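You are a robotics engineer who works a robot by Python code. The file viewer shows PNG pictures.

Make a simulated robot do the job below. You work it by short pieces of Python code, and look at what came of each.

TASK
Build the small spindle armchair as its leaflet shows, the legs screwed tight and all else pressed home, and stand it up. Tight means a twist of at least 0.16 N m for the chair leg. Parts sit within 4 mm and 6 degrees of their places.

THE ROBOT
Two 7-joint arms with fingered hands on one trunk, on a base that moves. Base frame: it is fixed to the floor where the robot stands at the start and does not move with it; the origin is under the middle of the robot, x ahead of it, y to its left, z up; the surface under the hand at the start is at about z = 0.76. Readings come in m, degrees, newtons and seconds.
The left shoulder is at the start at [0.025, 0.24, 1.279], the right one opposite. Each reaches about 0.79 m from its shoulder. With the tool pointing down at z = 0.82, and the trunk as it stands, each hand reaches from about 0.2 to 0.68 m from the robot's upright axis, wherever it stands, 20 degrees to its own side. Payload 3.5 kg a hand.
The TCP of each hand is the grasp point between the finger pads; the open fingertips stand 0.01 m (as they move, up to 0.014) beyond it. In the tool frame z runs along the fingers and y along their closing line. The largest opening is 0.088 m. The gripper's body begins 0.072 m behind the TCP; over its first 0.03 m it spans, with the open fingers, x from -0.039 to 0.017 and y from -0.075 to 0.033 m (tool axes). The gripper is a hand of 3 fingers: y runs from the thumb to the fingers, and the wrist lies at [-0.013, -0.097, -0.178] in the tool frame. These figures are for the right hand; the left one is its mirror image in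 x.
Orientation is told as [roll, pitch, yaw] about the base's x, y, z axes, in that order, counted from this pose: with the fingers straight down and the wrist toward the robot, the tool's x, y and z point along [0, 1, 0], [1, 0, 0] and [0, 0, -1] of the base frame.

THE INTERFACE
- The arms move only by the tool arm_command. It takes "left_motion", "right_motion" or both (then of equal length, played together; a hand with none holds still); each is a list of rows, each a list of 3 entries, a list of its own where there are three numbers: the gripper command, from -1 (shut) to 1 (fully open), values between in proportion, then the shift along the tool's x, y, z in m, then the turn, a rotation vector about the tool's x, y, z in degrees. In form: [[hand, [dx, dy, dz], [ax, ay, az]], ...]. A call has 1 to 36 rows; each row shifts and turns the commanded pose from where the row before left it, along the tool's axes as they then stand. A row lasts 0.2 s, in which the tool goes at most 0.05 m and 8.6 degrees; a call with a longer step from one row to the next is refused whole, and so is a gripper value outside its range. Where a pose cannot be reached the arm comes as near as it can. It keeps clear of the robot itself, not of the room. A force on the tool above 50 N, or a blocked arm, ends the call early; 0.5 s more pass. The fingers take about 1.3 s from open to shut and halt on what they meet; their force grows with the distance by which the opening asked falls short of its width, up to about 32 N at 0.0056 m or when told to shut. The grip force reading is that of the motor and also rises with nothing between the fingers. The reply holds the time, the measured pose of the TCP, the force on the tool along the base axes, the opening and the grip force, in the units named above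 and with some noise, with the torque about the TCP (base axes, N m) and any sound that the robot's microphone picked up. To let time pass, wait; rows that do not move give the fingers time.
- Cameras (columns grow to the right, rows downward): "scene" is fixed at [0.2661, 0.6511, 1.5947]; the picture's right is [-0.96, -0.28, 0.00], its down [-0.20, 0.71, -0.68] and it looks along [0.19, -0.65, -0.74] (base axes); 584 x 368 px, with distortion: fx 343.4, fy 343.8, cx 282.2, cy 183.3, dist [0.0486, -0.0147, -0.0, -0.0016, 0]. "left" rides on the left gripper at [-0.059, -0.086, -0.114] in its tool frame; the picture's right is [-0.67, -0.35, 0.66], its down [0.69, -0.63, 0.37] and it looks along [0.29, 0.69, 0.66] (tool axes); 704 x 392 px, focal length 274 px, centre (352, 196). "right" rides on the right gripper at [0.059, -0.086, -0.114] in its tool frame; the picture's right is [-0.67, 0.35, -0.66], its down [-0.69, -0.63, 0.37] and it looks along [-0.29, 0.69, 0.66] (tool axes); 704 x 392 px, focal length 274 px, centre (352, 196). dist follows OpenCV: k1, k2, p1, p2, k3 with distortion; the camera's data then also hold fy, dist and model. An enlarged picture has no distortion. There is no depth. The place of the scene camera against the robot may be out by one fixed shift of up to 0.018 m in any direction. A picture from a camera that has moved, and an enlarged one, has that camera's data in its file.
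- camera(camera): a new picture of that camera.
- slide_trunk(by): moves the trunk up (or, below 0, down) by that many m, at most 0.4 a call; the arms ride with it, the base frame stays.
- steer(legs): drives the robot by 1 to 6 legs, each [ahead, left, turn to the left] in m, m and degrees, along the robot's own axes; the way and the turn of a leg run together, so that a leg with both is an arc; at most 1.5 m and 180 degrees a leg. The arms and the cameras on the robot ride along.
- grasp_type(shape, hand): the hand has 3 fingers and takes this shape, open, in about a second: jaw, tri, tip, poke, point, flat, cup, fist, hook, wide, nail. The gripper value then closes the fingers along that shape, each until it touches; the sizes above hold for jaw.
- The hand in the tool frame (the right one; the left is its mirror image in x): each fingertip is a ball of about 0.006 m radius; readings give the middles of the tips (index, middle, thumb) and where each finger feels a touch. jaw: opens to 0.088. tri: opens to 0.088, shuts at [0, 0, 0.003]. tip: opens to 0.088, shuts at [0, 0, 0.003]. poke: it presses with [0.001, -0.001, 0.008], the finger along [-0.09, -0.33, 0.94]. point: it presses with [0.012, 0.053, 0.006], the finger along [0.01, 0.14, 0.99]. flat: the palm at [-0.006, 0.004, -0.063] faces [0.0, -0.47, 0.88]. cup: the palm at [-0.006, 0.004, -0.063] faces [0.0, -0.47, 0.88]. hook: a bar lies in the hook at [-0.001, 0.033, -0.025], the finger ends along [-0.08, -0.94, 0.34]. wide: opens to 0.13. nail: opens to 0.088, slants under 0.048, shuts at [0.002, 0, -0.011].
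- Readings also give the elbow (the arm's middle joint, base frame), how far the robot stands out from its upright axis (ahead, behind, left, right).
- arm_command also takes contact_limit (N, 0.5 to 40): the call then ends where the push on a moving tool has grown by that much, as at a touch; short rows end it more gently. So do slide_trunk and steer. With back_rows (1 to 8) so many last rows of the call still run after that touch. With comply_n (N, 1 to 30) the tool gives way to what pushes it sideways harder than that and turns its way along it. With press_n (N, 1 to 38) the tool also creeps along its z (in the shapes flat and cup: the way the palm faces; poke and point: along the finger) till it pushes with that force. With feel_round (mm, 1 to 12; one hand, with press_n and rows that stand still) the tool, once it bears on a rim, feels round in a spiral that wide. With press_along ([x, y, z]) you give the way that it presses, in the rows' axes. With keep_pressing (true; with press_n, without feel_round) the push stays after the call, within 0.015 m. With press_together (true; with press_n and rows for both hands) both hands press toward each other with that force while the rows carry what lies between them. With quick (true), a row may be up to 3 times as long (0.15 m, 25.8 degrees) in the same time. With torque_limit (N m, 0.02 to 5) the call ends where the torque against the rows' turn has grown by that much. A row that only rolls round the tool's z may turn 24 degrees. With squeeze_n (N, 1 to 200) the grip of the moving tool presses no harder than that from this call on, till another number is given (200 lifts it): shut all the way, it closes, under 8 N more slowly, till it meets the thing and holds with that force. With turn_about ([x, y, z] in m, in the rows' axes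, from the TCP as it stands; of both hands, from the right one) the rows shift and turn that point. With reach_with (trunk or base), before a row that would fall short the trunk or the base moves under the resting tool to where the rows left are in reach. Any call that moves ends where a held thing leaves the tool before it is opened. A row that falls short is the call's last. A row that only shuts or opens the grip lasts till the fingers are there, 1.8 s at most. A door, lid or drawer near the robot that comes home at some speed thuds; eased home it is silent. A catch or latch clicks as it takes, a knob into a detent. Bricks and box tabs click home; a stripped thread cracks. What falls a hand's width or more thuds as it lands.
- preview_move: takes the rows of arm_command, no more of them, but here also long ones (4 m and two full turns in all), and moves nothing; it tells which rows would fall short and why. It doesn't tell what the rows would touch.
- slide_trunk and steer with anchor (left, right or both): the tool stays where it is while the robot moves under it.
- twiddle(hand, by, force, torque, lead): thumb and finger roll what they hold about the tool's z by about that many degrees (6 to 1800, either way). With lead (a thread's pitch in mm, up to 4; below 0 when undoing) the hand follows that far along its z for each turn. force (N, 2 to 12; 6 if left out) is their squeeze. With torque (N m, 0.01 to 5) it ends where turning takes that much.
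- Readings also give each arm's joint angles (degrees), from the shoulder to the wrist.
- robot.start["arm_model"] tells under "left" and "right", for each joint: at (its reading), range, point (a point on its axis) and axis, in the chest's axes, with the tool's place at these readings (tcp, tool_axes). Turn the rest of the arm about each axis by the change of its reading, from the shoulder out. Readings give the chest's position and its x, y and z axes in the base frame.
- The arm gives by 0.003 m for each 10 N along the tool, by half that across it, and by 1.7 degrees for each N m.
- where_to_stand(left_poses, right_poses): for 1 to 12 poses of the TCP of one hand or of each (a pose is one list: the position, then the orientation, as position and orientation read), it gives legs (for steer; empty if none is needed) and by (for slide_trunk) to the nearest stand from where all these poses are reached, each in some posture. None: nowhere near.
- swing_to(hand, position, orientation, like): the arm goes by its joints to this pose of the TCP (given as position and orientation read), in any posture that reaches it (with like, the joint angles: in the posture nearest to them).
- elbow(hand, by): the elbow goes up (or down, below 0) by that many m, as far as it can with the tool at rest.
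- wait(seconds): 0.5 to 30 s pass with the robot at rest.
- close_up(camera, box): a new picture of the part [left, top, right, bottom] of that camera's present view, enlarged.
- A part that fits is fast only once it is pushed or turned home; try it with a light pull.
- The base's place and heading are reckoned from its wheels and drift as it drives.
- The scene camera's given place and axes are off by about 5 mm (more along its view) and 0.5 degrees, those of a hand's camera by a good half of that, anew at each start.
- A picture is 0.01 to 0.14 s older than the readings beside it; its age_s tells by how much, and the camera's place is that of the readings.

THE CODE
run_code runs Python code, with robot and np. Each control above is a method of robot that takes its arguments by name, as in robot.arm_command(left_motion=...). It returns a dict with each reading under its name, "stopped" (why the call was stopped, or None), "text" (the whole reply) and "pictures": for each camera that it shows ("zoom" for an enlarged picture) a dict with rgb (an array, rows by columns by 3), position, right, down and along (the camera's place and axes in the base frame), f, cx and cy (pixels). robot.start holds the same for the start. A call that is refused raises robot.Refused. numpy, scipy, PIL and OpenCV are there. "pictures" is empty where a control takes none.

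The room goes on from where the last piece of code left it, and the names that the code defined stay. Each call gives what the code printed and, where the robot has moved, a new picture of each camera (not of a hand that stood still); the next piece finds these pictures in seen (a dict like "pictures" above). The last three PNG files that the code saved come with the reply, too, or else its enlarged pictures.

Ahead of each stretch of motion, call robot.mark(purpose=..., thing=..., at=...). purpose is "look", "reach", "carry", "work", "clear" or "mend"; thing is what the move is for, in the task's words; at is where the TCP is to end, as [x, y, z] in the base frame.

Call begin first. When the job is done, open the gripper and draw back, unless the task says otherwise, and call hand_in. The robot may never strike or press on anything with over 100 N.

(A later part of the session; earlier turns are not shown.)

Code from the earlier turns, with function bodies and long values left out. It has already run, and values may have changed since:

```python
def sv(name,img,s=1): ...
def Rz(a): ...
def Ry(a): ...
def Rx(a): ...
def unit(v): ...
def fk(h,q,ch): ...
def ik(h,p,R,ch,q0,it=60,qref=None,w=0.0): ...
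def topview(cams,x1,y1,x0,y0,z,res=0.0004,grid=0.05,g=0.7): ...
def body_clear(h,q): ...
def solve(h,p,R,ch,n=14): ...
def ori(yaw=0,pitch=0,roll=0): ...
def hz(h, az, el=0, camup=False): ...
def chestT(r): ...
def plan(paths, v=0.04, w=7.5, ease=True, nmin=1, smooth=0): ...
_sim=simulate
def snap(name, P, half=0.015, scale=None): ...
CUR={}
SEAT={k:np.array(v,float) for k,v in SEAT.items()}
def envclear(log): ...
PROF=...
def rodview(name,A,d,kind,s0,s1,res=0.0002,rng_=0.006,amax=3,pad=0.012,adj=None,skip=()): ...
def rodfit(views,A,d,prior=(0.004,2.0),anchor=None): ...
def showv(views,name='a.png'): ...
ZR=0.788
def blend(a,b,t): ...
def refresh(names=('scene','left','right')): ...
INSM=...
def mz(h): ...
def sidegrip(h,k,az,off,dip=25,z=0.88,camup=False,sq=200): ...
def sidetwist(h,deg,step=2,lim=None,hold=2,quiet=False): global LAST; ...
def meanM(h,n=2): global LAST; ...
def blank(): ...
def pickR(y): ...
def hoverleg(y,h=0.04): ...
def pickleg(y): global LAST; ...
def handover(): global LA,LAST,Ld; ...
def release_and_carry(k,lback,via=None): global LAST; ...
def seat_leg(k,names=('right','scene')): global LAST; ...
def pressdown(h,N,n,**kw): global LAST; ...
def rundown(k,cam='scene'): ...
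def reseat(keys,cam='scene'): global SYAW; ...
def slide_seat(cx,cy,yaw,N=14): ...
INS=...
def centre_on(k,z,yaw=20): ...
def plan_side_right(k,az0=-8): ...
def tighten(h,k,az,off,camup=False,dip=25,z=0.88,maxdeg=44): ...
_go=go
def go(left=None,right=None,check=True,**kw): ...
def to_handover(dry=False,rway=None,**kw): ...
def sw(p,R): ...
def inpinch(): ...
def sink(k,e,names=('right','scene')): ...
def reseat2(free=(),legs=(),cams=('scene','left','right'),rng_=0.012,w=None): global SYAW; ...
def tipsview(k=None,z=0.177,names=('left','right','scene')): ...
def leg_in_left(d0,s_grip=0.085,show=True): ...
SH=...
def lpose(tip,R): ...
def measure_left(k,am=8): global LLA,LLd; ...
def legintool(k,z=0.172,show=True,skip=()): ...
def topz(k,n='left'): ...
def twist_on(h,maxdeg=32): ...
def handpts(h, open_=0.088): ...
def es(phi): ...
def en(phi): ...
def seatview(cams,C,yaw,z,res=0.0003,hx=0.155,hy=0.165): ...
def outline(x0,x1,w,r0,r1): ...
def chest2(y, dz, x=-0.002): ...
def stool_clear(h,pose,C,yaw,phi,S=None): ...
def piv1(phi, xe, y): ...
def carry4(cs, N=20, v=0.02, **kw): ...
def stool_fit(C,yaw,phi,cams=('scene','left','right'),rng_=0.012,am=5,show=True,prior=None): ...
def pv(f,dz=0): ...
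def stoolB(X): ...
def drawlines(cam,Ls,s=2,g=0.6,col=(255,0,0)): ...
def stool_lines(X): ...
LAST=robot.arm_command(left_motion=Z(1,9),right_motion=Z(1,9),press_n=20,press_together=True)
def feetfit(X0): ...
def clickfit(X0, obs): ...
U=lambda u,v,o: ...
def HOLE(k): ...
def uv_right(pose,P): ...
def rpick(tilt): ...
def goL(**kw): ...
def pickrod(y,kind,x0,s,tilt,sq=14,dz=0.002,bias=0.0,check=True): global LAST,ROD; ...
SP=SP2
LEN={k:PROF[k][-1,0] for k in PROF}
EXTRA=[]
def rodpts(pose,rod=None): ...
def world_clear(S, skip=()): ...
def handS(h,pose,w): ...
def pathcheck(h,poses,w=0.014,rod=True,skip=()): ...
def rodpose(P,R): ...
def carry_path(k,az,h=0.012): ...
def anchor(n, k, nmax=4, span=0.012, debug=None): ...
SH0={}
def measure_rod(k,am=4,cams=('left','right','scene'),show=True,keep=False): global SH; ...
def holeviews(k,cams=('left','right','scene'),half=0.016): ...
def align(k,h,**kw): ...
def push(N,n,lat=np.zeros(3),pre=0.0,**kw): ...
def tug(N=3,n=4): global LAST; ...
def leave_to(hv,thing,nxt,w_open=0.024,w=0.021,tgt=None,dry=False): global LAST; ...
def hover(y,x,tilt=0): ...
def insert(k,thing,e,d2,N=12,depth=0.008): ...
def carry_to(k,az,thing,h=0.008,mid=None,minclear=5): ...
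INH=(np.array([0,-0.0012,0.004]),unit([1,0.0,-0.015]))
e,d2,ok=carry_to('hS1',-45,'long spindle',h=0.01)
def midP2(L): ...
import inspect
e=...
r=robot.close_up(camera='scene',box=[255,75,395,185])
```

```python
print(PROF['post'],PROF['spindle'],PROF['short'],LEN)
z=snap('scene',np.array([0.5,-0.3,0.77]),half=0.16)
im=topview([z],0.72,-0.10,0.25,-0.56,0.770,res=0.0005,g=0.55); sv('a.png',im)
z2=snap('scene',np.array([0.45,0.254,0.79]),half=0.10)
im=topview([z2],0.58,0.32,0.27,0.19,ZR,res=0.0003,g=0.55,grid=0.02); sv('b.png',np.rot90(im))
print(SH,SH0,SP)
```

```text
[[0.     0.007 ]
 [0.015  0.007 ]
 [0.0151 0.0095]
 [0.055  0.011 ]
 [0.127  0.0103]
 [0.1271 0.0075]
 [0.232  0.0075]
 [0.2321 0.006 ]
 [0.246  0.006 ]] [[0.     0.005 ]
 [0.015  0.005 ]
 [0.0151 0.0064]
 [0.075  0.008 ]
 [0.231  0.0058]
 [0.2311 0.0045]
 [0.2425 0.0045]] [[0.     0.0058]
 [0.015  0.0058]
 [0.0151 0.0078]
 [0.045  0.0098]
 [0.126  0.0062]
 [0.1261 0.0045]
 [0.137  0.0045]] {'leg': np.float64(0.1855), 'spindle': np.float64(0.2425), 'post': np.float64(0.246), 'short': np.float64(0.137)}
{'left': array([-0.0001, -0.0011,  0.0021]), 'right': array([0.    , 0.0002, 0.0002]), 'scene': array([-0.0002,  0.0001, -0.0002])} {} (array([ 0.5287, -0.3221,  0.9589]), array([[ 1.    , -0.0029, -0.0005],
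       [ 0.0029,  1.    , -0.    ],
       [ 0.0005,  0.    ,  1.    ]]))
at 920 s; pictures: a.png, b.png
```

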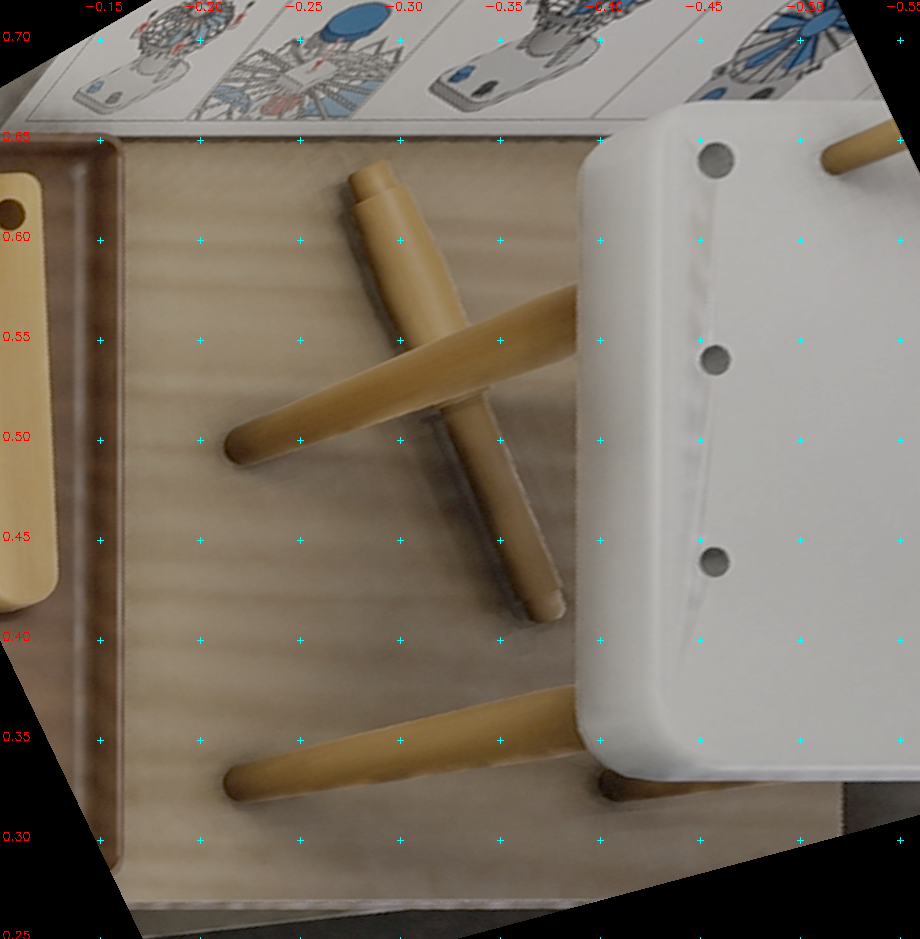

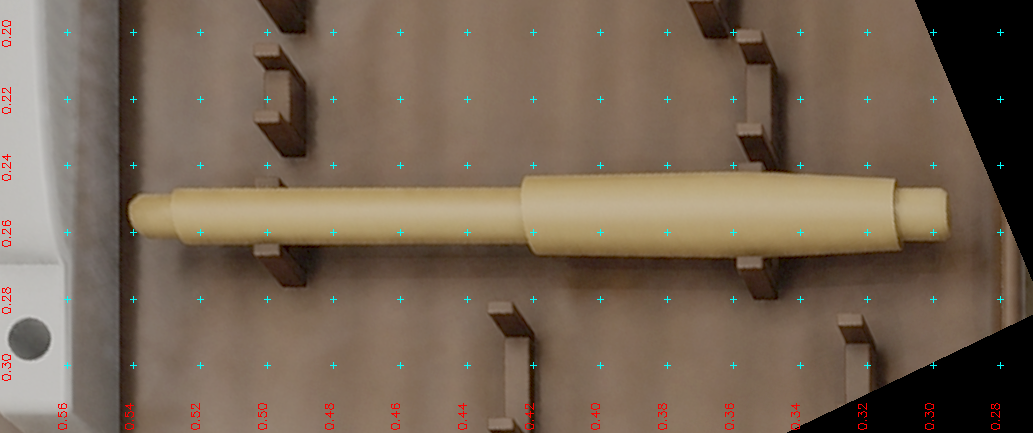

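```python
print(INH, SEAT, EXTRA)
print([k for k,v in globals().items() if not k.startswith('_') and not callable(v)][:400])
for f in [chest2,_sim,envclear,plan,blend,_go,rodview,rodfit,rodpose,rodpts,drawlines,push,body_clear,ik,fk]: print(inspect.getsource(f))
for n in ('scene','right','left'):
    print(n,anchor(n,'hA1',nmax=6))
```

```text
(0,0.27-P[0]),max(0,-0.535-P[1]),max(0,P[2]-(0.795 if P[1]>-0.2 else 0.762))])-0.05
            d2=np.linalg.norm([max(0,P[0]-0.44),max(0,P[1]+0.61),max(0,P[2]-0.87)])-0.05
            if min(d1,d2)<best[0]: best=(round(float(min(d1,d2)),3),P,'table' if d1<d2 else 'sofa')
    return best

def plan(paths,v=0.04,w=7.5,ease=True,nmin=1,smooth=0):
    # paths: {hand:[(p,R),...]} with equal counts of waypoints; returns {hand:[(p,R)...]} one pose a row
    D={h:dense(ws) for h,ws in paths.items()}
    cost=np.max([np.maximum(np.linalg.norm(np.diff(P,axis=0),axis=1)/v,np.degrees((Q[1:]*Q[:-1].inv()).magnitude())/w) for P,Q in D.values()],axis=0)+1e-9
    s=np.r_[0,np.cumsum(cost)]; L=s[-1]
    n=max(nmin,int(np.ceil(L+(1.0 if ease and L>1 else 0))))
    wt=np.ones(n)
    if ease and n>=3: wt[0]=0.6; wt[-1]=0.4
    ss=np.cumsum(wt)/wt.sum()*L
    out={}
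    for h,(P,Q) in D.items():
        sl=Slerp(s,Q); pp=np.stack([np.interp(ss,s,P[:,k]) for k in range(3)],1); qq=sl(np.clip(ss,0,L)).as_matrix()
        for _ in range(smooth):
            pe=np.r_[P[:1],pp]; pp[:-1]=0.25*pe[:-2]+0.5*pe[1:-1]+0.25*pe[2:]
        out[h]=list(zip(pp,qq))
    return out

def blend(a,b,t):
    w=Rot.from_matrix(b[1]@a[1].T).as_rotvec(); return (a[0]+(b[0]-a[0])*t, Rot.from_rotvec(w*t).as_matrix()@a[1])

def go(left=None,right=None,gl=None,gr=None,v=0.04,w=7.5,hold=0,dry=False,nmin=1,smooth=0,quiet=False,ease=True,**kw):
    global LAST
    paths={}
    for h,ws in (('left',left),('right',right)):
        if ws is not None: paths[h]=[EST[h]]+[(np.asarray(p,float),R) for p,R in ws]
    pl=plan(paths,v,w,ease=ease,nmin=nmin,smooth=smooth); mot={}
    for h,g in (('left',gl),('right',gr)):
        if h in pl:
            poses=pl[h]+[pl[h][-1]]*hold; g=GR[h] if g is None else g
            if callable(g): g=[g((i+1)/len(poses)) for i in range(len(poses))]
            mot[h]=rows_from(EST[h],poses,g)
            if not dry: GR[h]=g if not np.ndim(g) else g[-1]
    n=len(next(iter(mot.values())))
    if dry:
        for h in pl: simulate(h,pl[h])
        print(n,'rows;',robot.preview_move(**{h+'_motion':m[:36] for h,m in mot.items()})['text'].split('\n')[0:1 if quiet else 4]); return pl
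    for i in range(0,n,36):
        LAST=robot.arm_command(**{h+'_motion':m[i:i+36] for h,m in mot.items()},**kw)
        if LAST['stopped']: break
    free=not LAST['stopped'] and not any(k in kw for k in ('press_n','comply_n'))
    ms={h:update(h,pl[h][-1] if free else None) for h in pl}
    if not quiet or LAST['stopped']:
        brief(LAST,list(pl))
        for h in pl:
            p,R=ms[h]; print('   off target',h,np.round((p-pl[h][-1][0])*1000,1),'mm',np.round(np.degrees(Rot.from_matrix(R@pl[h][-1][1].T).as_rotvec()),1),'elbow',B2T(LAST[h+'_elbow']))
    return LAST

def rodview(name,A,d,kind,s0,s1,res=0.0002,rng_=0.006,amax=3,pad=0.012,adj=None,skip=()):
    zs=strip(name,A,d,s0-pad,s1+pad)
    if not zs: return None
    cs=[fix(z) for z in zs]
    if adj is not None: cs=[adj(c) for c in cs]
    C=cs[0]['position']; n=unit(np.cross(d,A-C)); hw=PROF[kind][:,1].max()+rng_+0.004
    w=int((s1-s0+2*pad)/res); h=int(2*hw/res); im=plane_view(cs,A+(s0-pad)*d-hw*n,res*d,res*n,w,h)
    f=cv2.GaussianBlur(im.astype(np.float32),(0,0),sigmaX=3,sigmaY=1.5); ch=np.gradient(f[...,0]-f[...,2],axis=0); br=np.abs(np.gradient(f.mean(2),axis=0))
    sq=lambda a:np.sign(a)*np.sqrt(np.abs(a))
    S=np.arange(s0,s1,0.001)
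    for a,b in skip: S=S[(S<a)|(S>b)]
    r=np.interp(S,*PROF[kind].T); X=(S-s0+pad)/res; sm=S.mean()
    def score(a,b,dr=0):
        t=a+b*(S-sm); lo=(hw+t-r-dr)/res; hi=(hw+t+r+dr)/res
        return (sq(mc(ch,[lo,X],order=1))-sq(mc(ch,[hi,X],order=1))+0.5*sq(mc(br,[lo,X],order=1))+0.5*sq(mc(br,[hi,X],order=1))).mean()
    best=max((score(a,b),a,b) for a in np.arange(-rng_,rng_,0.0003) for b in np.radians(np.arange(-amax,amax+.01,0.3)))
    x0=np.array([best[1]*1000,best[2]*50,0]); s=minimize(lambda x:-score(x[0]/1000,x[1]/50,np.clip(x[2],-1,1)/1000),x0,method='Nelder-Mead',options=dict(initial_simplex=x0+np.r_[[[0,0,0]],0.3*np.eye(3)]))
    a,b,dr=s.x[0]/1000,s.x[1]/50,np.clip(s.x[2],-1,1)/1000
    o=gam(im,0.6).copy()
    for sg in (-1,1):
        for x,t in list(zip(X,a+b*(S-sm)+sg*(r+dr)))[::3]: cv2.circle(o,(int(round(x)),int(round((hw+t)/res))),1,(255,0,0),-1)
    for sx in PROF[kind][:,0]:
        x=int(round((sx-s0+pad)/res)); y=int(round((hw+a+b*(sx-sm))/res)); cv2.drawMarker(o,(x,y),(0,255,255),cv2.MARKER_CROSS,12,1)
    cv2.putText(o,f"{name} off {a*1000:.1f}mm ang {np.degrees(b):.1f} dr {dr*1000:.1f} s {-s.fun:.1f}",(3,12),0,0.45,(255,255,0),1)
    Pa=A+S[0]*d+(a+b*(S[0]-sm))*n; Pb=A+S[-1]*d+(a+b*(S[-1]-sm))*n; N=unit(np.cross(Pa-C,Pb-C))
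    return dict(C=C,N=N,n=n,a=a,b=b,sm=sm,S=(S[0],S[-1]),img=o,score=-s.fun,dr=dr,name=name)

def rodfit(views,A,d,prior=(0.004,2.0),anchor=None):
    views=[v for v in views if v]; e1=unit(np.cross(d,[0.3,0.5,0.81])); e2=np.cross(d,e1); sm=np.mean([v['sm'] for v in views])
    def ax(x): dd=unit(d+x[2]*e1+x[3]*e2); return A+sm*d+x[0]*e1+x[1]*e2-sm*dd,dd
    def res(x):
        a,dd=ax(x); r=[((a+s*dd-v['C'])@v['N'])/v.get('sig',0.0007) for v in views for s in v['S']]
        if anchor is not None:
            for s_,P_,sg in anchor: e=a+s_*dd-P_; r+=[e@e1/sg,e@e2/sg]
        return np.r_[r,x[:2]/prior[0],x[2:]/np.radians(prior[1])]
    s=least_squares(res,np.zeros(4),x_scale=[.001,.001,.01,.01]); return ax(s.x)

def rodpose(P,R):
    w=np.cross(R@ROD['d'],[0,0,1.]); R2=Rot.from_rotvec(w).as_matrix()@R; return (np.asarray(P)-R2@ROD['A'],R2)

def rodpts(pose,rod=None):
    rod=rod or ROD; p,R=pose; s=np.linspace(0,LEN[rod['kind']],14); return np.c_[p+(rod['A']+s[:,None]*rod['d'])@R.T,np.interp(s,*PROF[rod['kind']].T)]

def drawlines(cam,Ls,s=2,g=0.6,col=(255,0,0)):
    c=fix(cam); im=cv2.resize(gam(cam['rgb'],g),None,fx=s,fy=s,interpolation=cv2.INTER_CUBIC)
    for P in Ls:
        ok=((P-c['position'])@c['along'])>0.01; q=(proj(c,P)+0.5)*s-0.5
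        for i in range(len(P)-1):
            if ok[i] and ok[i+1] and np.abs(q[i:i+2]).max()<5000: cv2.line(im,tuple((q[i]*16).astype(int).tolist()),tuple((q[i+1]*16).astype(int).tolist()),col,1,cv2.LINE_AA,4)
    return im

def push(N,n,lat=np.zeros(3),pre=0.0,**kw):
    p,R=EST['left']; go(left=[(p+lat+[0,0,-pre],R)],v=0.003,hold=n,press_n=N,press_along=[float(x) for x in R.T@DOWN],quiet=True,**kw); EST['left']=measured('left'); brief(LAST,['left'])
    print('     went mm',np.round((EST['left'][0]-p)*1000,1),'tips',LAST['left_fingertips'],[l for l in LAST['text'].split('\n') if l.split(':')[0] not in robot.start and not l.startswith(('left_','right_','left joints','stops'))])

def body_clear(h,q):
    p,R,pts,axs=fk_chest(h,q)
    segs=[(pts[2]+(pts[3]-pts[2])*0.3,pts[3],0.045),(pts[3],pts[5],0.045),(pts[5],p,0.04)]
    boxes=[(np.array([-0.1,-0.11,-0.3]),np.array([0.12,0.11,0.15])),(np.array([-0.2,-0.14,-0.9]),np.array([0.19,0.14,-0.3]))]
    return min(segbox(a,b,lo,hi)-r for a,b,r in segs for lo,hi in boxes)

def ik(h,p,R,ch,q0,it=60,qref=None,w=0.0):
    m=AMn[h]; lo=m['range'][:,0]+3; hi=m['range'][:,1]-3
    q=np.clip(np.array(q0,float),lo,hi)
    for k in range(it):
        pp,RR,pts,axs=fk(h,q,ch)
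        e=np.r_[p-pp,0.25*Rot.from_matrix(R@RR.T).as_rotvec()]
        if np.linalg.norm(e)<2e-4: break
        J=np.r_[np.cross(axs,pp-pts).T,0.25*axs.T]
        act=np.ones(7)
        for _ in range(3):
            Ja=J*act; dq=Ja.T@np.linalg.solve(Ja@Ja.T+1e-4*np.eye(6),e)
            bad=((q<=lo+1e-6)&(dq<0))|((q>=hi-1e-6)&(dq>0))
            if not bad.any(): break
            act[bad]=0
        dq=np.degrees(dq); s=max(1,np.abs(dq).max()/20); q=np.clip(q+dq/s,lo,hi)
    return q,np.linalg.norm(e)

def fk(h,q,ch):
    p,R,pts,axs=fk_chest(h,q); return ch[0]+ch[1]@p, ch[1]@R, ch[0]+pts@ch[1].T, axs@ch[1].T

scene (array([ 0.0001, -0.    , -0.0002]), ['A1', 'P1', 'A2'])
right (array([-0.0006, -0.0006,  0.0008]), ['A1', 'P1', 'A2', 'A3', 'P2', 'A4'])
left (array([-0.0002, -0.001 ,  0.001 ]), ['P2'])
at 925 s; pictures: 2653_zoom.png, 2654_zoom.png, 2655_zoom.png
```

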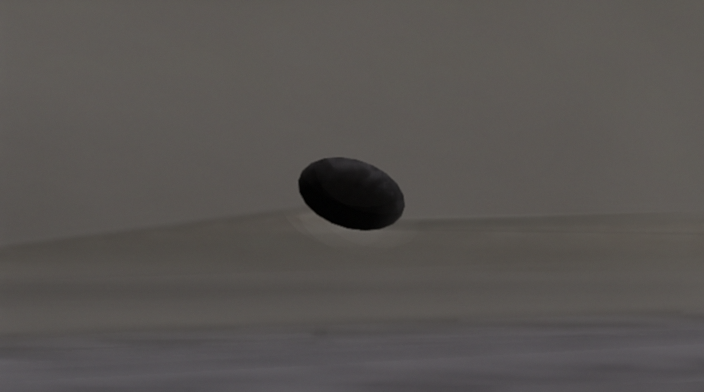

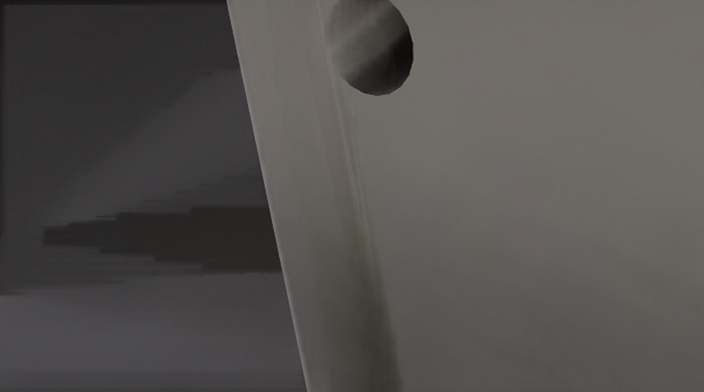

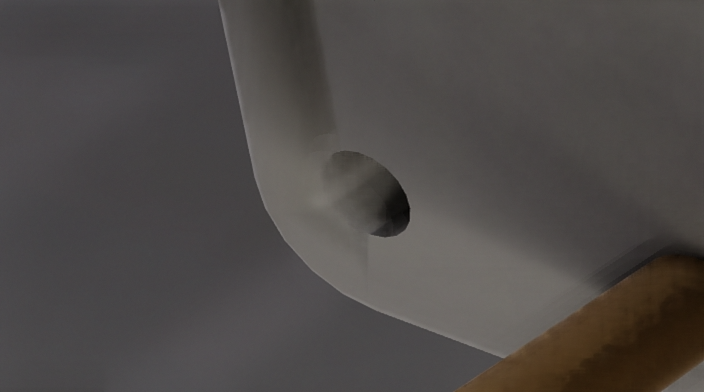

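```python
print(INSM,INS,PROF['leg'])
refresh()
A=np.array([0.639,-0.283,0.7725]); B=np.array([0.411,-0.376,0.7705]); d=unit(B-A)
v1=rodview('scene',A,d,'post',0.003,0.24,rng_=0.006,amax=3,skip=[(0.07,0.13)])
showv([v1])
z=snap('scene',np.array([0.42,-0.25,0.85]),half=0.13)
LEGS={}
for nm,(fx,fy,tx,ty) in dict(BL=(0.497,-0.220,0.497,-0.22),FL=(0.327,-0.220,0.327,-0.22),BR=(0.497,-0.424,0.497,-0.424),FR=(0.327,-0.424,0.327,-0.424)).items():
    LEGS[nm]=np.array([[fx,fy,0.761],[tx,ty,0.934]])
sv('b.png',drawlines(z,list(LEGS.values())+[np.array([A,B])],s=2))
sv('c.png',drawlines(CUR['right'],list(LEGS.values())+[np.array([A,B])],s=2))
print(v1['a'],v1['b'],v1['n'],v1['sm'])
```

```text
{'FL': array([0.085 , 0.0947, 0.    ]), 'FR': array([ 0.085 , -0.0947,  0.    ]), 'NL': array([-0.085 ,  0.0947,  0.    ]), 'NR': array([-0.085 , -0.0947,  0.    ])} {'FL': array([ 0.5927, -0.2724,  0.7889]), 'FR': array([ 0.5835, -0.4616,  0.7889]), 'NL': array([ 0.4229, -0.2641,  0.7889]), 'NR': array([ 0.4137, -0.4533,  0.7889])} [[0.     0.0105]
 [0.122  0.0149]
 [0.173  0.0133]
 [0.1731 0.0039]
 [0.1855 0.0039]]
-0.0009042841883459052 0.004680973564687319 [ 0.2256 -0.5701  0.79  ] 0.1282784090909091
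at 928 s; pictures: a.png, b.png, c.png
```

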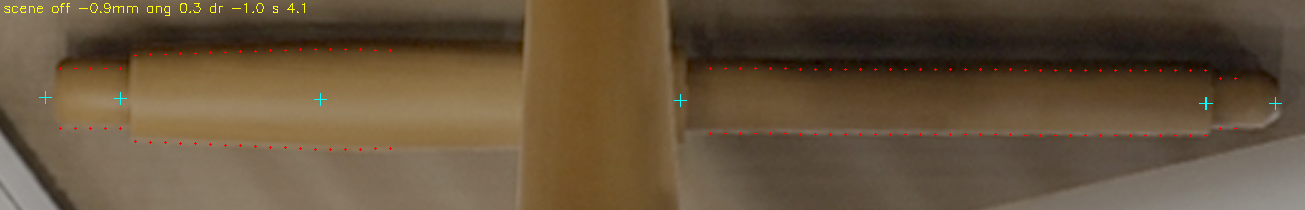

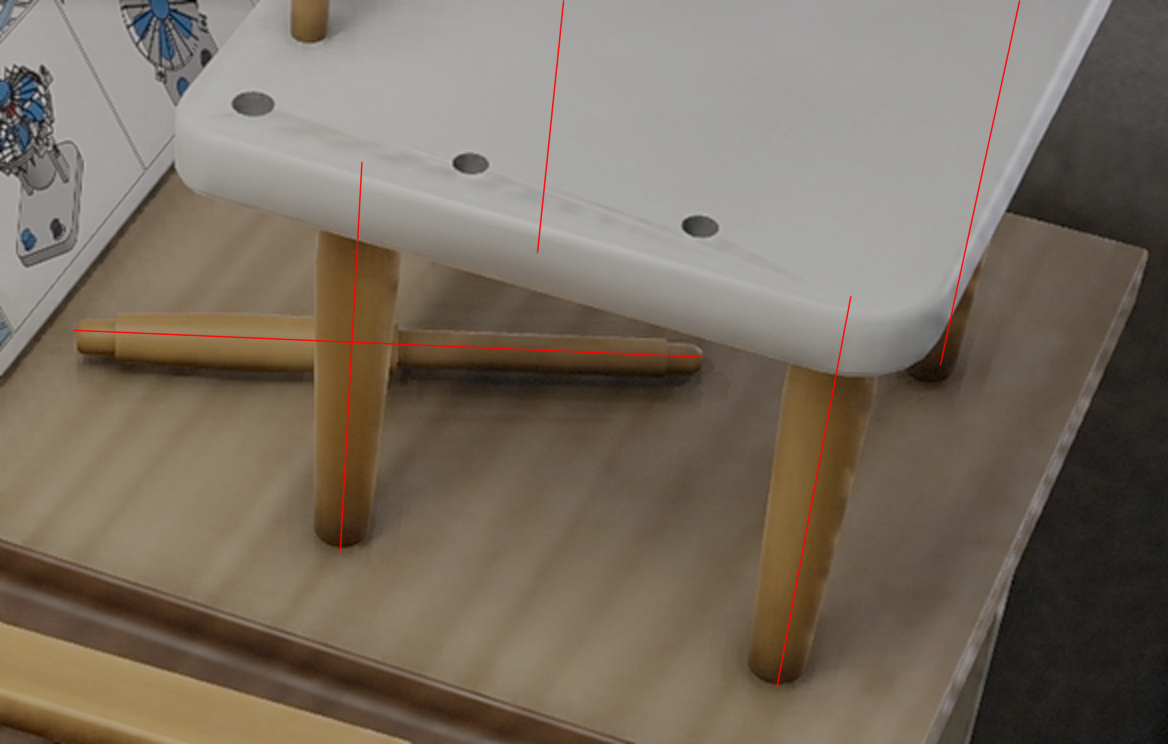

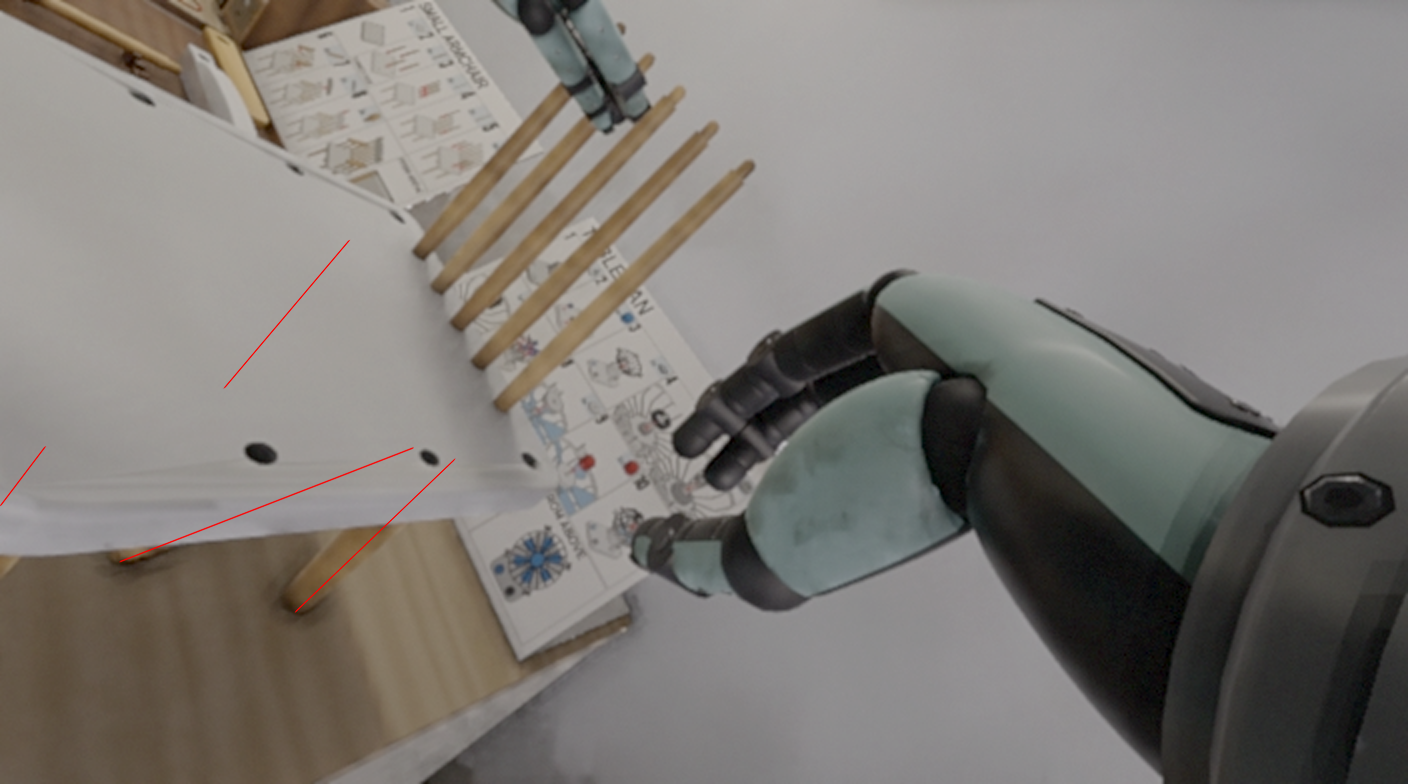

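```python
LEGP={k:np.array([x,SP[0][1]+y]) for k,(x,y) in dict(BL=(0.4965,0.0947),FL=(0.3265,0.0947),BR=(0.497,-0.0947),FR=(0.327,-0.0947)).items()}
def hand_full(h,w):
    S=handS(h,(np.zeros(3),np.eye(3)),w); sg=1 if h=='left' else -1
    # ring/outer side of palm
    ext=[[sg*0.026,y,z,0.014] for y,z in ((0.012,-0.08),(-0.01,-0.085),(-0.025,-0.1))]+[[0,-0.06,-0.095,0.016]]
    return np.r_[S,ext]
def toW(S,pose): return np.c_[pose[0]+S[:,:3]@pose[1].T,S[:,3]]
def boxd(P,lo,hi): return np.linalg.norm(np.maximum(np.maximum(np.array(lo)-P,P-np.array(hi)),0),axis=1)
def under_clear(S,table=True,full=False):
    P,r=S[:,:3],S[:,3]; o={}
    for k,c in LEGP.items():
        z=np.clip(P[:,2],0.761,0.934); o[k]=(np.sqrt(((P[:,:2]-c)**2).sum(1)+(P[:,2]-z)**2)-r-np.interp(z-0.761,*PROF['leg'].T)).min()
    o['seat']=(boxd(P,[0.29,-0.466,0.934],[0.552,-0.178,0.959])-r).min()
    o['tray']=(boxd(P,[0.28,-0.157,0.7],[0.655,0.45,0.787])-r).min()
    o['shorts']=(boxd(P,[0.29,-0.04,0.7],[0.58,0.02,0.80])-r).min()
    if table: o['table']=(P[:,2]-r-0.761).min()
    if full: return {k:round(v*1000) for k,v in o.items()}
    k=min(o,key=o.get); return k,o[k]
PA=np.array([0.6372,-0.2838,0.7722]); PD=unit(np.array([0.410,-0.376,0.7703])-PA)
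def Rr(yaw,th,pit): return Rz(yaw)@Rx(-th)@Ry(pit)@ori(-90)
print(Rr(0,30,0)[:,2],Rr(0,0,20)[:,2])
H=hand_full('left',0.021); res=[]
for s in (0.17,0.185,0.2,0.215,0.23):
  for yaw in (-10,0,8,15,22):
    for th in (15,20,25,30,35):
      for pit in (-40,-30,-20,-10,0,10,20,30,40):
        R=Rr(yaw,th,pit); P=PA+s*PD; S=toW(H,(P,R)); dz=0.7615-(S[:,2]-S[:,3]).min(); S[:,2]+=dz
        k,c=under_clear(S,table=False); f=min(S[0,2],S[15,2])-P[2]
        res.append((round(c*1000),k,s,yaw,th,pit,round(dz*1000,1),round(f*1000,1)))
res.sort(key=lambda a:-a[0])
for r in [r for r in res if r[-1]<13][:25]: print(r)
print()
for r in [r for r in res if r[-1]<9][:15]: print(r)
```

```text
[ 0.    -0.5   -0.866] [-0.342   0.     -0.9397]
(23, 'seat', 0.23, 22, 20, -40, np.float64(5.5), np.float64(6.1))
(12, 'seat', 0.23, 22, 15, -40, np.float64(4.1), np.float64(3.2))
(11, 'seat', 0.215, 22, 15, -40, np.float64(4.0), np.float64(3.0))
(11, 'FL', 0.215, 22, 20, -40, np.float64(5.4), np.float64(6.0))
(10, 'BL', 0.17, -10, 25, -30, np.float64(6.6), np.float64(9.3))
(8, 'BL', 0.17, -10, 30, -30, np.float64(7.9), np.float64(12.0))
(8, 'FL', 0.23, 15, 15, -40, np.float64(4.1), np.float64(3.2))
(6, 'seat', 0.17, -10, 20, -30, np.float64(5.2), np.float64(6.4))
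(5, 'FL', 0.17, 0, 30, -20, np.float64(8.0), np.float64(12.8))
(5, 'FL', 0.2, 22, 15, -40, np.float64(3.9), np.float64(2.9))
(4, 'FL', 0.2, -10, 25, -20, np.float64(6.9), np.float64(10.4))
(4, 'FL', 0.23, 15, 20, -40, np.float64(5.5), np.float64(6.1))
(3, 'FL', 0.17, 0, 25, -20, np.float64(6.7), np.float64(10.1))
(3, 'FL', 0.185, -10, 30, -30, np.float64(8.0), np.float64(12.1))
(2, 'FL', 0.185, -10, 25, -30, np.float64(6.7), np.float64(9.4))
(2, 'BL', 0.215, -10, 25, -10, np.float64(7.1), np.float64(11.4))
(2, 'BL', 0.23, -10, 15, 30, np.float64(4.3), np.float64(1.6))
(1, 'FL', 0.17, -10, 20, -40, np.float64(5.0), np.float64(5.6))
(1, 'BL', 0.185, -10, 25, -20, np.float64(6.8), np.float64(10.2))
(0, 'FL', 0.17, -10, 15, -40, np.float64(3.6), np.float64(2.7))
(0, 'BL', 0.17, 8, 25, -10, np.float64(6.8), np.float64(11.0))
(0, 'FL', 0.185, -10, 20, -30, np.float64(5.3), np.float64(6.5))
(-1, 'BL', 0.215, 0, 25, 0, np.float64(7.2), np.float64(12.3))
(-2, 'FL', 0.2, 22, 20, -40, np.float64(5.3), np.float64(5.9))
(-2, 'FL', 0.23, 22, 20, -30, np.float64(5.7), np.float64(6.9))

(23, 'seat', 0.23, 22, 20, -40, np.float64(5.5), np.float64(6.1))
(12, 'seat', 0.23, 22, 15, -40, np.float64(4.1), np.float64(3.2))
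(11, 'seat', 0.215, 22, 15, -40, np.float64(4.0), np.float64(3.0))
(11, 'FL', 0.215, 22, 20, -40, np.float64(5.4), np.float64(6.0))
(8, 'FL', 0.23, 15, 15, -40, np.float64(4.1), np.float64(3.2))
(6, 'seat', 0.17, -10, 20, -30, np.float64(5.2), np.float64(6.4))
(5, 'FL', 0.2, 22, 15, -40, np.float64(3.9), np.float64(2.9))
(4, 'FL', 0.23, 15, 20, -40, np.float64(5.5), np.float64(6.1))
(2, 'BL', 0.23, -10, 15, 30, np.float64(4.3), np.float64(1.6))
(1, 'FL', 0.17, -10, 20, -40, np.float64(5.0), np.float64(5.6))
(0, 'FL', 0.17, -10, 15, -40, np.float64(3.6), np.float64(2.7))
(0, 'FL', 0.185, -10, 20, -30, np.float64(5.3), np.float64(6.5))
(-2, 'FL', 0.2, 22, 20, -40, np.float64(5.3), np.float64(5.9))
(-2, 'FL', 0.23, 22, 20, -30, np.float64(5.7), np.float64(6.9))
(-3, 'BL', 0.23, 0, 15, 40, np.float64(4.1), np.float64(0.1))
at 928 s; pictures: none, as the robot has not moved
```

```python
HRt=hand_full('right',0.002); ch=chestT(LAST)
def Rf(az,dip,roll):
    R=hz('right',az,dip,camup=True); return R@Rz(roll)
def lowz(H,R,c=0.002): S=toW(H,(np.zeros(3),R)); return 0.761+c-(S[:,2]-S[:,3]).min()
nL=np.array([PD[1],-PD[0],0]); print(nL)
for nm,P in (('start',PA+0.222*PD-0.021*nL),('mid',np.array([0.42,-0.325,0])),('end',np.array([0.405,-0.268,0]))):
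    res=[]
    for az in range(-10,80,10):
        for dip in (15,20,25,30,35):
            for roll in (-45,-30,-15,0,15,30,45):
                R=Rf(az,dip,roll); p=np.r_[P[:2],lowz(HRt,R)]; k,c=under_clear(toW(HRt,(p,R)),table=False)
                if c>0.008 and p[2]<0.782: res.append((round(c*1000),k,az,dip,roll,p,R))
    res.sort(key=lambda a:-a[0]); print(nm,P,len(res))
    for r in res[:40:2]:
        so=solve('right',r[5],r[6],ch,n=6)
        print('  ',r[:5],round(r[5][2],4),(np.round(so[0][1]),round(so[0][2],3),so[0][3]) if so else None)
```

```text
[-0.376   0.9266  0.    ]
start [ 0.4394 -0.3867  0.7705] 1
   (8, 'FR', 0, 20, 0) 0.7815 (array([ -7., -19., -12.,  84.,  63.,  57., -23.]), np.float64(-0.045), array([ 0.0035, -0.3541,  0.9229]))
mid [ 0.42  -0.325  0.   ] 18
   (21, 'FR', 30, 25, -30) 0.7768 (array([-12.,   0., -23.,  88.,  49.,  30., -14.]), np.float64(-0.028), array([-0.0267, -0.4489,  0.9084]))
   (21, 'FR', 30, 30, -30) 0.7767 (array([  27.,   33.,  -83.,   93.,  -31.,  -93., -168.]), np.float64(0.019), array([ 0.1599, -0.589 ,  0.9605]))
   (20, 'FR', 30, 20, -15) 0.7795 (array([  37.,   30.,  -96.,   90.,  -13., -111., -136.]), np.float64(0.019), array([ 0.2036, -0.5679,  0.9753]))
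   (17, 'FL', 20, 30, -45) 0.7779 (array([  31.,   30.,  -89.,   89.,  -25., -107., -169.]), np.float64(0.016), array([ 0.1789, -0.5696,  0.9608]))
   (13, 'FL', 20, 15, 0) 0.7816 (array([ -9.,  -3., -30.,  87.,  71.,  53., -17.]), np.float64(-0.045), array([-0.0144, -0.4279,  0.9077]))
   (13, 'seat', 30, 20, 0) 0.7815 (array([-13.,  -3., -24.,  94.,  86.,  34., -28.]), np.float64(-0.041), array([-0.0331, -0.4291,  0.911 ]))
   (13, 'FR', 30, 35, -45) 0.7758 (array([  53.,   31., -117.,   94.,   -3., -116., -152.]), np.float64(0.029), array([ 0.264 , -0.5597,  1.0254]))
   (10, 'FL', 30, 35, -15) 0.7789 (array([ -2.,  15., -42.,  99., 101.,  59., -57.]), np.float64(-0.017), array([ 0.0199, -0.5173,  0.9084]))
   (9, 'FR', 40, 35, -15) 0.7789 (array([  52.,   36., -109.,  101.,    1., -104., -144.]), np.float64(0.034), array([ 0.2593, -0.5825,  1.0342]))
end [ 0.405 -0.268  0.   ] 36
   (37, 'FR', 50, 25, -30) 0.7768 (array([-10.,   3., -24.,  88.,  10.,  15.,  32.]), np.float64(-0.015), array([-0.0196, -0.4632,  0.9069]))
   (33, 'FL', 40, 30, -45) 0.7779 (array([  54.,   25., -121.,   89.,   95.,  114.,  -45.]), np.float64(0.023), array([ 0.2689, -0.5281,  1.0166]))
   (33, 'FL', 50, 20, -15) 0.7795 (array([  45.,   30., -107.,   91.,  -24.,  -97., -138.]), np.float64(0.024), array([ 0.2345, -0.5617,  0.9964]))
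   (30, 'FL', 50, 35, -30) 0.7766 (array([ 37.,  36., -93.,  97., 102.,  79., -39.]), np.float64(0.031), array([ 0.2039, -0.5934,  0.9893]))
   (28, 'FL', 50, 25, -15) 0.7793 (array([-15.,  -6., -19.,  93.,  19.,   2.,  33.]), np.float64(-0.039), array([-0.0396, -0.4196,  0.9136]))
   (26, 'FR', 60, 15, 0) 0.7816 (array([ 31.,  37., -87.,  94.,  98.,  66.,   0.]), np.float64(0.037), array([ 0.1782, -0.6018,  0.9776]))
   (25, 'FL', 40, 25, -30) 0.7768 (array([-12.,  -2., -26.,  87.,  35.,  23.,  -0.]), np.float64(-0.045), array([-0.0291, -0.437 ,  0.9095]))
   (24, 'FR', 60, 25, -15) 0.7793 (array([  6.,  27., -51.,  94.,  93.,  31., -21.]), np.float64(0.03), array([ 0.063 , -0.5769,  0.9277]))
   (22, 'FR', 60, 20, -15) 0.7795 (array([ 11.,  30., -59.,  90.,  82.,  40.,  -6.]), np.float64(0.035), array([ 0.088 , -0.5868,  0.9357]))
   (21, 'FL', 50, 30, -15) 0.7791 (array([ 40.,  34., -97.,  98., 107.,  87., -30.]), np.float64(0.024), array([ 0.2167, -0.5827,  0.9927]))
   (20, 'FL', 40, 20, -15) 0.7795 (array([ 14.,  24., -68.,  89.,  86.,  73., -27.]), np.float64(-0.014), array([ 0.0989, -0.5518,  0.9239]))
   (19, 'seat', 60, 20, 0) 0.7815 (array([  32.,   38.,  -86.,   97.,  -38.,  -66., -152.]), np.float64(0.037), array([ 0.1825, -0.6058,  0.9828]))
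   (17, 'FL', 40, 35, -30) 0.7766 (array([ 16.,  27., -68.,  95., -46., -69., 166.]), np.float64(-0.002), array([ 0.1075, -0.569 ,  0.9322]))
   (16, 'FR', 60, 30, -30) 0.7767 (array([  2.,  23., -42.,  92.,  71.,  17., -12.]), np.float64(0.038), array([ 0.0405, -0.5593,  0.9195]))
   (15, 'FR', 60, 25, -30) 0.7768 (array([ -0.,  19., -38.,  87.,  38.,  19.,  18.]), np.float64(0.034), array([ 0.0304, -0.5427,  0.9142]))
   (12, 'FL', 30, 25, -30) 0.7768 (array([-17., -17., -16.,  84.,  11.,  26.,   8.]), np.float64(-0.045), array([-0.0422, -0.3615,  0.9283]))
   (11, 'seat', 50, 25, 0) 0.7813 (array([  49.,   32., -107.,   99.,   -6.,  -97., -136.]), np.float64(0.024), array([ 0.2528, -0.5632,  1.0149]))
   (10, 'seat', 60, 25, 0) 0.7813 (array([-13.,  -2., -19.,  98.,  18., -15.,  56.]), np.float64(-0.017), array([-0.0316, -0.4402,  0.9098]))
at 928 s; pictures: none, as the robot has not moved
```

```python
out={}
for nm,P in (('start',PA+0.215*PD-0.022*nL),('mid',np.array([0.425,-0.325,0])),('end',np.array([0.41,-0.268,0]))):
    res=[]
    for az in range(-40,70,5):
        for dip in (25,30,35,40,45,50,55,60):
            for roll in (-105,-90,-75,-60,-45,-30,-15):
                R=Rf(az,dip,roll); p=np.r_[P[:2],lowz(HRt,R)]; k,c=under_clear(toW(HRt,(p,R)),table=False)
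                if c>0.005 and p[2]<0.782: res.append((round(c*1000),k,az,dip,roll,p,R))
    res.sort(key=lambda a:-a[0]); print(nm,P,len(res)); out[nm]=res
    for r in res[:14]:
        print('  ',r[:5],round(r[5][2],4),'wrist',r[5]+r[6]@[-0.013,-0.097,-0.178])
print(Rf(0,55,-90).round(2),ori(0,-35).round(2))
```

```text
start [ 0.4463 -0.385   0.7705] 75
   (28, 'BR', 55, 50, -105) 0.7765 wrist [ 0.3718 -0.557   0.8548]
   (25, 'BR', 65, 45, -90) 0.7771 wrist [ 0.3759 -0.5668  0.8343]
   (24, 'BR', 60, 50, -105) 0.7765 wrist [ 0.3871 -0.5629  0.8548]
   (23, 'BR', 55, 55, -105) 0.7761 wrist [ 0.3761 -0.5509  0.8701]
   (21, 'FR', 60, 45, -90) 0.7771 wrist [ 0.3603 -0.5599  0.8343]
   (21, 'BR', 65, 50, -90) 0.7767 wrist [ 0.3783 -0.5616  0.8507]
   (20, 'FR', 50, 50, -105) 0.7765 wrist [ 0.3571 -0.5499  0.8548]
   (20, 'BR', 60, 55, -105) 0.7761 wrist [ 0.3908 -0.5564  0.8701]
   (20, 'BR', 65, 50, -105) 0.7765 wrist [ 0.4028 -0.5674  0.8548]
   (19, 'BR', 55, 60, -105) 0.7756 wrist [ 0.3812 -0.5436  0.8846]
   (19, 'FR', 60, 50, -90) 0.7767 wrist [ 0.3632 -0.555   0.8507]
   (17, 'FR', 50, 55, -105) 0.7761 wrist [ 0.3619 -0.5441  0.8701]
   (16, 'FL', -5, 50, -30) 0.7759 wrist [ 0.2934 -0.2939  0.8738]
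   (16, 'FR', 60, 55, -90) 0.7762 wrist [ 0.3667 -0.5488  0.8664]
mid [ 0.425 -0.325  0.   ] 109
   (29, 'FR', 5, 45, -90) 0.7771 wrist [ 0.2324 -0.3549  0.8343]
   (28, 'FL', -5, 50, -105) 0.7765 wrist [ 0.2388 -0.3465  0.8548]
   (28, 'FR', 5, 50, -90) 0.7767 wrist [ 0.2381 -0.3544  0.8507]
   (26, 'FL', -5, 55, -105) 0.7761 wrist [ 0.2463 -0.3472  0.8701]
   (26, 'FR', 0, 50, -105) 0.7765 wrist [ 0.2414 -0.3627  0.8548]
   (25, 'FL', 5, 55, -90) 0.7762 wrist [ 0.2453 -0.3538  0.8664]
   (24, 'FL', -5, 60, -105) 0.7756 wrist [ 0.2551 -0.3479  0.8846]
   (24, 'FR', 0, 55, -105) 0.7761 wrist [ 0.2489 -0.3627  0.8701]
   (22, 'FL', 5, 60, -90) 0.7757 wrist [ 0.2538 -0.353   0.8814]
   (22, 'FR', 20, 35, -60) 0.7786 wrist [ 0.2265 -0.3576  0.8066]
   (22, 'FR', 20, 40, -60) 0.7766 wrist [ 0.2295 -0.3565  0.8217]
   (22, 'FL', 25, 35, -45) 0.7758 wrist [ 0.2273 -0.3516  0.8142]
   (21, 'FR', 0, 60, -105) 0.7756 wrist [ 0.2578 -0.3627  0.8846]
   (21, 'FL', 10, 40, -75) 0.7777 wrist [ 0.2271 -0.3472  0.8178]
end [ 0.41  -0.268  0.   ] 242
   (42, 'FL', 25, 45, -90) 0.7771 wrist [ 0.2393 -0.362   0.8343]
   (41, 'FL', 25, 50, -90) 0.7767 wrist [ 0.2445 -0.3595  0.8507]
   (39, 'FL', 30, 40, -75) 0.7777 wrist [ 0.2316 -0.3565  0.8178]
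   (38, 'FL', 25, 55, -90) 0.7762 wrist [ 0.2509 -0.3565  0.8664]
   (38, 'FR', 40, 40, -60) 0.7766 wrist [ 0.237  -0.3645  0.8217]
   (37, 'FL', 20, 45, -90) 0.7771 wrist [ 0.2317 -0.3467  0.8343]
   (37, 'FR', 40, 35, -60) 0.7786 wrist [ 0.2346 -0.3666  0.8066]
   (37, 'FR', 45, 30, -45) 0.7779 wrist [ 0.2315 -0.3625  0.7995]
   (36, 'FL', 20, 50, -105) 0.7765 wrist [ 0.2503 -0.3662  0.8548]
   (36, 'FL', 30, 45, -75) 0.7769 wrist [ 0.2353 -0.3544  0.8341]
   (35, 'FL', 20, 50, -90) 0.7767 wrist [ 0.2371 -0.3448  0.8507]
   (35, 'FR', 20, 55, -105) 0.7761 wrist [ 0.2574 -0.3636  0.8701]
   (35, 'FL', 35, 35, -60) 0.7786 wrist [ 0.2267 -0.3509  0.8066]
   (35, 'FR', 35, 40, -75) 0.7777 wrist [ 0.24   -0.3717  0.8178]
[[ 0.    0.82  0.57]
 [ 1.   -0.    0.  ]
 [ 0.    0.57 -0.82]] [[ 0.    0.82  0.57]
 [ 1.    0.    0.  ]
 [ 0.    0.57 -0.82]]
at 928 s; pictures: none, as the robot has not moved
```

```python
for s in (0.19,0.205,0.22,0.232):
    P=PA+s*PD-0.021*nL; res=[]
    for az in range(-40,30,3):
        for dip in (25,30,35,40,45,50,55,60):
            for roll in (-120,-105,-90,-75,-60,-45,-30,-15,0):
                R=Rf(az,dip,roll); p=np.r_[P[:2],lowz(HRt,R)]; k,c=under_clear(toW(HRt,(p,R)),table=False)
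                if c>0.003 and p[2]<0.783: res.append((round(c*1000),k,az,dip,roll,p,R))
    res.sort(key=lambda a:-a[0]); print(s,P,len(res))
    for r in res[:8]:
        print('  ',r[:5],round(r[5][2],4),'wrist',r[5]+r[6]@[-0.013,-0.097,-0.178],under_clear(toW(HRt,(r[5],r[6])),full=True))
```

```text
0.19 [ 0.469  -0.3747  0.7707] 198
   (17, 'BR', -1, 45, -30) 0.7762 wrist [ 0.3023 -0.2943  0.8598] {'BL': 67, 'FL': 19, 'BR': 17, 'FR': 40, 'seat': 30, 'tray': 98, 'shorts': 192, 'table': 2}
   (17, 'seat', 2, 35, -15) 0.7789 wrist [ 0.2986 -0.2903  0.8501] {'BL': 74, 'FL': 20, 'BR': 19, 'FR': 38, 'seat': 17, 'tray': 113, 'shorts': 207, 'table': 2}
   (17, 'seat', 5, 35, -15) 0.7789 wrist [ 0.2944 -0.2993  0.8501] {'BL': 80, 'FL': 17, 'BR': 18, 'FR': 32, 'seat': 17, 'tray': 119, 'shorts': 212, 'table': 2}
   (16, 'FL', -16, 55, -60) 0.7756 wrist [ 0.3099 -0.2903  0.8695] {'BL': 62, 'FL': 16, 'BR': 18, 'FR': 50, 'seat': 30, 'tray': 71, 'shorts': 170, 'table': 2}
   (16, 'BR', -16, 60, -60) 0.7752 wrist [ 0.3184 -0.2928  0.8841] {'BL': 57, 'FL': 17, 'BR': 16, 'FR': 51, 'seat': 16, 'tray': 79, 'shorts': 175, 'table': 2}
   (16, 'BR', -7, 55, -45) 0.7749 wrist [ 0.3117 -0.2955  0.8761] {'BL': 60, 'FL': 21, 'BR': 16, 'FR': 45, 'seat': 24, 'tray': 88, 'shorts': 183, 'table': 2}
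   (16, 'FL', -4, 40, -30) 0.7764 wrist [ 0.3001 -0.2852  0.845 ] {'BL': 67, 'FL': 16, 'BR': 19, 'FR': 44, 'seat': 37, 'tray': 90, 'shorts': 185, 'table': 2}
   (16, 'BR', -4, 55, -45) 0.7749 wrist [ 0.3078 -0.3039  0.8761] {'BL': 67, 'FL': 16, 'BR': 16, 'FR': 40, 'seat': 24, 'tray': 91, 'shorts': 187, 'table': 2}
0.205 [ 0.4551 -0.3803  0.7706] 144
   (21, 'FL', -4, 50, -30) 0.7759 wrist [ 0.3008 -0.2919  0.8738] {'BL': 68, 'FL': 21, 'BR': 25, 'FR': 37, 'seat': 23, 'tray': 105, 'shorts': 196, 'table': 2}
   (16, 'FL', -31, 50, -120) 0.776 wrist [ 0.2754 -0.3421  0.8625] {'BL': 112, 'FL': 16, 'BR': 26, 'FR': 20, 'seat': 39, 'tray': 93, 'shorts': 210, 'table': 2}
   (16, 'FL', -31, 55, -120) 0.7756 wrist [ 0.2824 -0.3463  0.877 ] {'BL': 112, 'FL': 16, 'BR': 24, 'FR': 17, 'seat': 24, 'tray': 97, 'shorts': 212, 'table': 2}
   (16, 'seat', -19, 60, -60) 0.7752 wrist [ 0.309  -0.2906  0.8841] {'BL': 65, 'FL': 17, 'BR': 22, 'FR': 45, 'seat': 16, 'tray': 80, 'shorts': 176, 'table': 2}
   (16, 'FL', -10, 55, -45) 0.7749 wrist [ 0.3022 -0.2931  0.8761] {'BL': 68, 'FL': 16, 'BR': 23, 'FR': 39, 'seat': 24, 'tray': 90, 'shorts': 184, 'table': 2}
   (16, 'FL', -1, 50, -30) 0.7759 wrist [ 0.2963 -0.3001  0.8738] {'BL': 74, 'FL': 16, 'BR': 24, 'FR': 31, 'seat': 23, 'tray': 107, 'shorts': 200, 'table': 2}
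   (15, 'FL', -7, 45, -30) 0.7762 wrist [ 0.2977 -0.2829  0.8598] {'BL': 69, 'FL': 15, 'BR': 27, 'FR': 35, 'seat': 30, 'tray': 97, 'shorts': 190, 'table': 2}
   (14, 'FL', -13, 50, -45) 0.7752 wrist [ 0.299  -0.2833  0.8615] {'BL': 67, 'FL': 14, 'BR': 25, 'FR': 41, 'seat': 38, 'tray': 80, 'shorts': 177, 'table': 2}
0.22 [ 0.4412 -0.386   0.7705] 115
   (18, 'FL', -34, 50, -120) 0.776 wrist [ 0.2638 -0.3383  0.8625] {'BL': 122, 'FL': 18, 'BR': 34, 'FR': 18, 'seat': 42, 'tray': 91, 'shorts': 208, 'table': 2}
   (15, 'FR', -34, 55, -120) 0.7756 wrist [ 0.2706 -0.3429  0.877 ] {'BL': 122, 'FL': 17, 'BR': 31, 'FR': 15, 'seat': 26, 'tray': 95, 'shorts': 210, 'table': 2}
   (15, 'FL', -7, 50, -30) 0.7759 wrist [ 0.2917 -0.2895  0.8738] {'BL': 76, 'FL': 15, 'BR': 36, 'FR': 23, 'seat': 23, 'tray': 106, 'shorts': 198, 'table': 2}
   (14, 'FL', -25, 45, -105) 0.7826 wrist [ 0.2534 -0.3399  0.8445] {'BL': 130, 'FL': 14, 'BR': 36, 'FR': 14, 'seat': 59, 'tray': 87, 'shorts': 204, 'table': 2}
   (14, 'FL', -16, 55, -45) 0.7749 wrist [ 0.2982 -0.2832  0.8761] {'BL': 69, 'FL': 14, 'BR': 34, 'FR': 31, 'seat': 24, 'tray': 89, 'shorts': 183, 'table': 2}
   (13, 'FL', -10, 50, -30) 0.7759 wrist [ 0.2969 -0.2818  0.8738] {'BL': 68, 'FL': 13, 'BR': 36, 'FR': 24, 'seat': 23, 'tray': 104, 'shorts': 196, 'table': 2}
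   (13, 'seat', -7, 55, -30) 0.7756 wrist [ 0.3008 -0.2906  0.8871] {'BL': 67, 'FL': 20, 'BR': 35, 'FR': 27, 'seat': 13, 'tray': 111, 'shorts': 202, 'table': 2}
   (13, 'seat', -4, 55, -30) 0.7756 wrist [ 0.296  -0.2981  0.8871] {'BL': 74, 'FL': 20, 'BR': 34, 'FR': 26, 'seat': 13, 'tray': 113, 'shorts': 205, 'table': 2}
0.232 [ 0.4301 -0.3905  0.7704] 88
   (18, 'FR', -37, 50, -120) 0.776 wrist [ 0.2554 -0.3336  0.8625] {'BL': 130, 'FL': 18, 'BR': 42, 'FR': 18, 'seat': 43, 'tray': 88, 'shorts': 205, 'table': 2}
   (14, 'FR', -37, 55, -120) 0.7756 wrist [ 0.2619 -0.3386  0.877 ] {'BL': 130, 'FL': 18, 'BR': 40, 'FR': 14, 'seat': 30, 'tray': 92, 'shorts': 207, 'table': 2}
   (14, 'FL', -19, 55, -45) 0.7749 wrist [ 0.2927 -0.2803  0.8761] {'BL': 74, 'FL': 14, 'BR': 44, 'FR': 20, 'seat': 24, 'tray': 90, 'shorts': 185, 'table': 2}
   (13, 'FR', -28, 45, -105) 0.7826 wrist [ 0.2449 -0.3347  0.8445] {'BL': 138, 'FL': 14, 'BR': 45, 'FR': 13, 'seat': 59, 'tray': 84, 'shorts': 201, 'table': 2}
   (13, 'FR', -28, 50, -105) 0.7765 wrist [ 0.2503 -0.3375  0.8548] {'BL': 138, 'FL': 14, 'BR': 43, 'FR': 13, 'seat': 51, 'tray': 86, 'shorts': 202, 'table': 2}
   (13, 'FR', -13, 50, -30) 0.7759 wrist [ 0.2915 -0.2789  0.8738] {'BL': 72, 'FL': 14, 'BR': 45, 'FR': 13, 'seat': 23, 'tray': 106, 'shorts': 197, 'table': 2}
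   (13, 'seat', -10, 55, -30) 0.7756 wrist [ 0.2948 -0.2879  0.8871] {'BL': 71, 'FL': 20, 'BR': 44, 'FR': 16, 'seat': 13, 'tray': 113, 'shorts': 204, 'table': 2}
   (13, 'seat', -7, 55, -30) 0.7756 wrist [ 0.2897 -0.2952  0.8871] {'BL': 79, 'FL': 17, 'BR': 44, 'FR': 16, 'seat': 13, 'tray': 115, 'shorts': 206, 'table': 2}
at 928 s; pictures: none, as the robot has not moved
```

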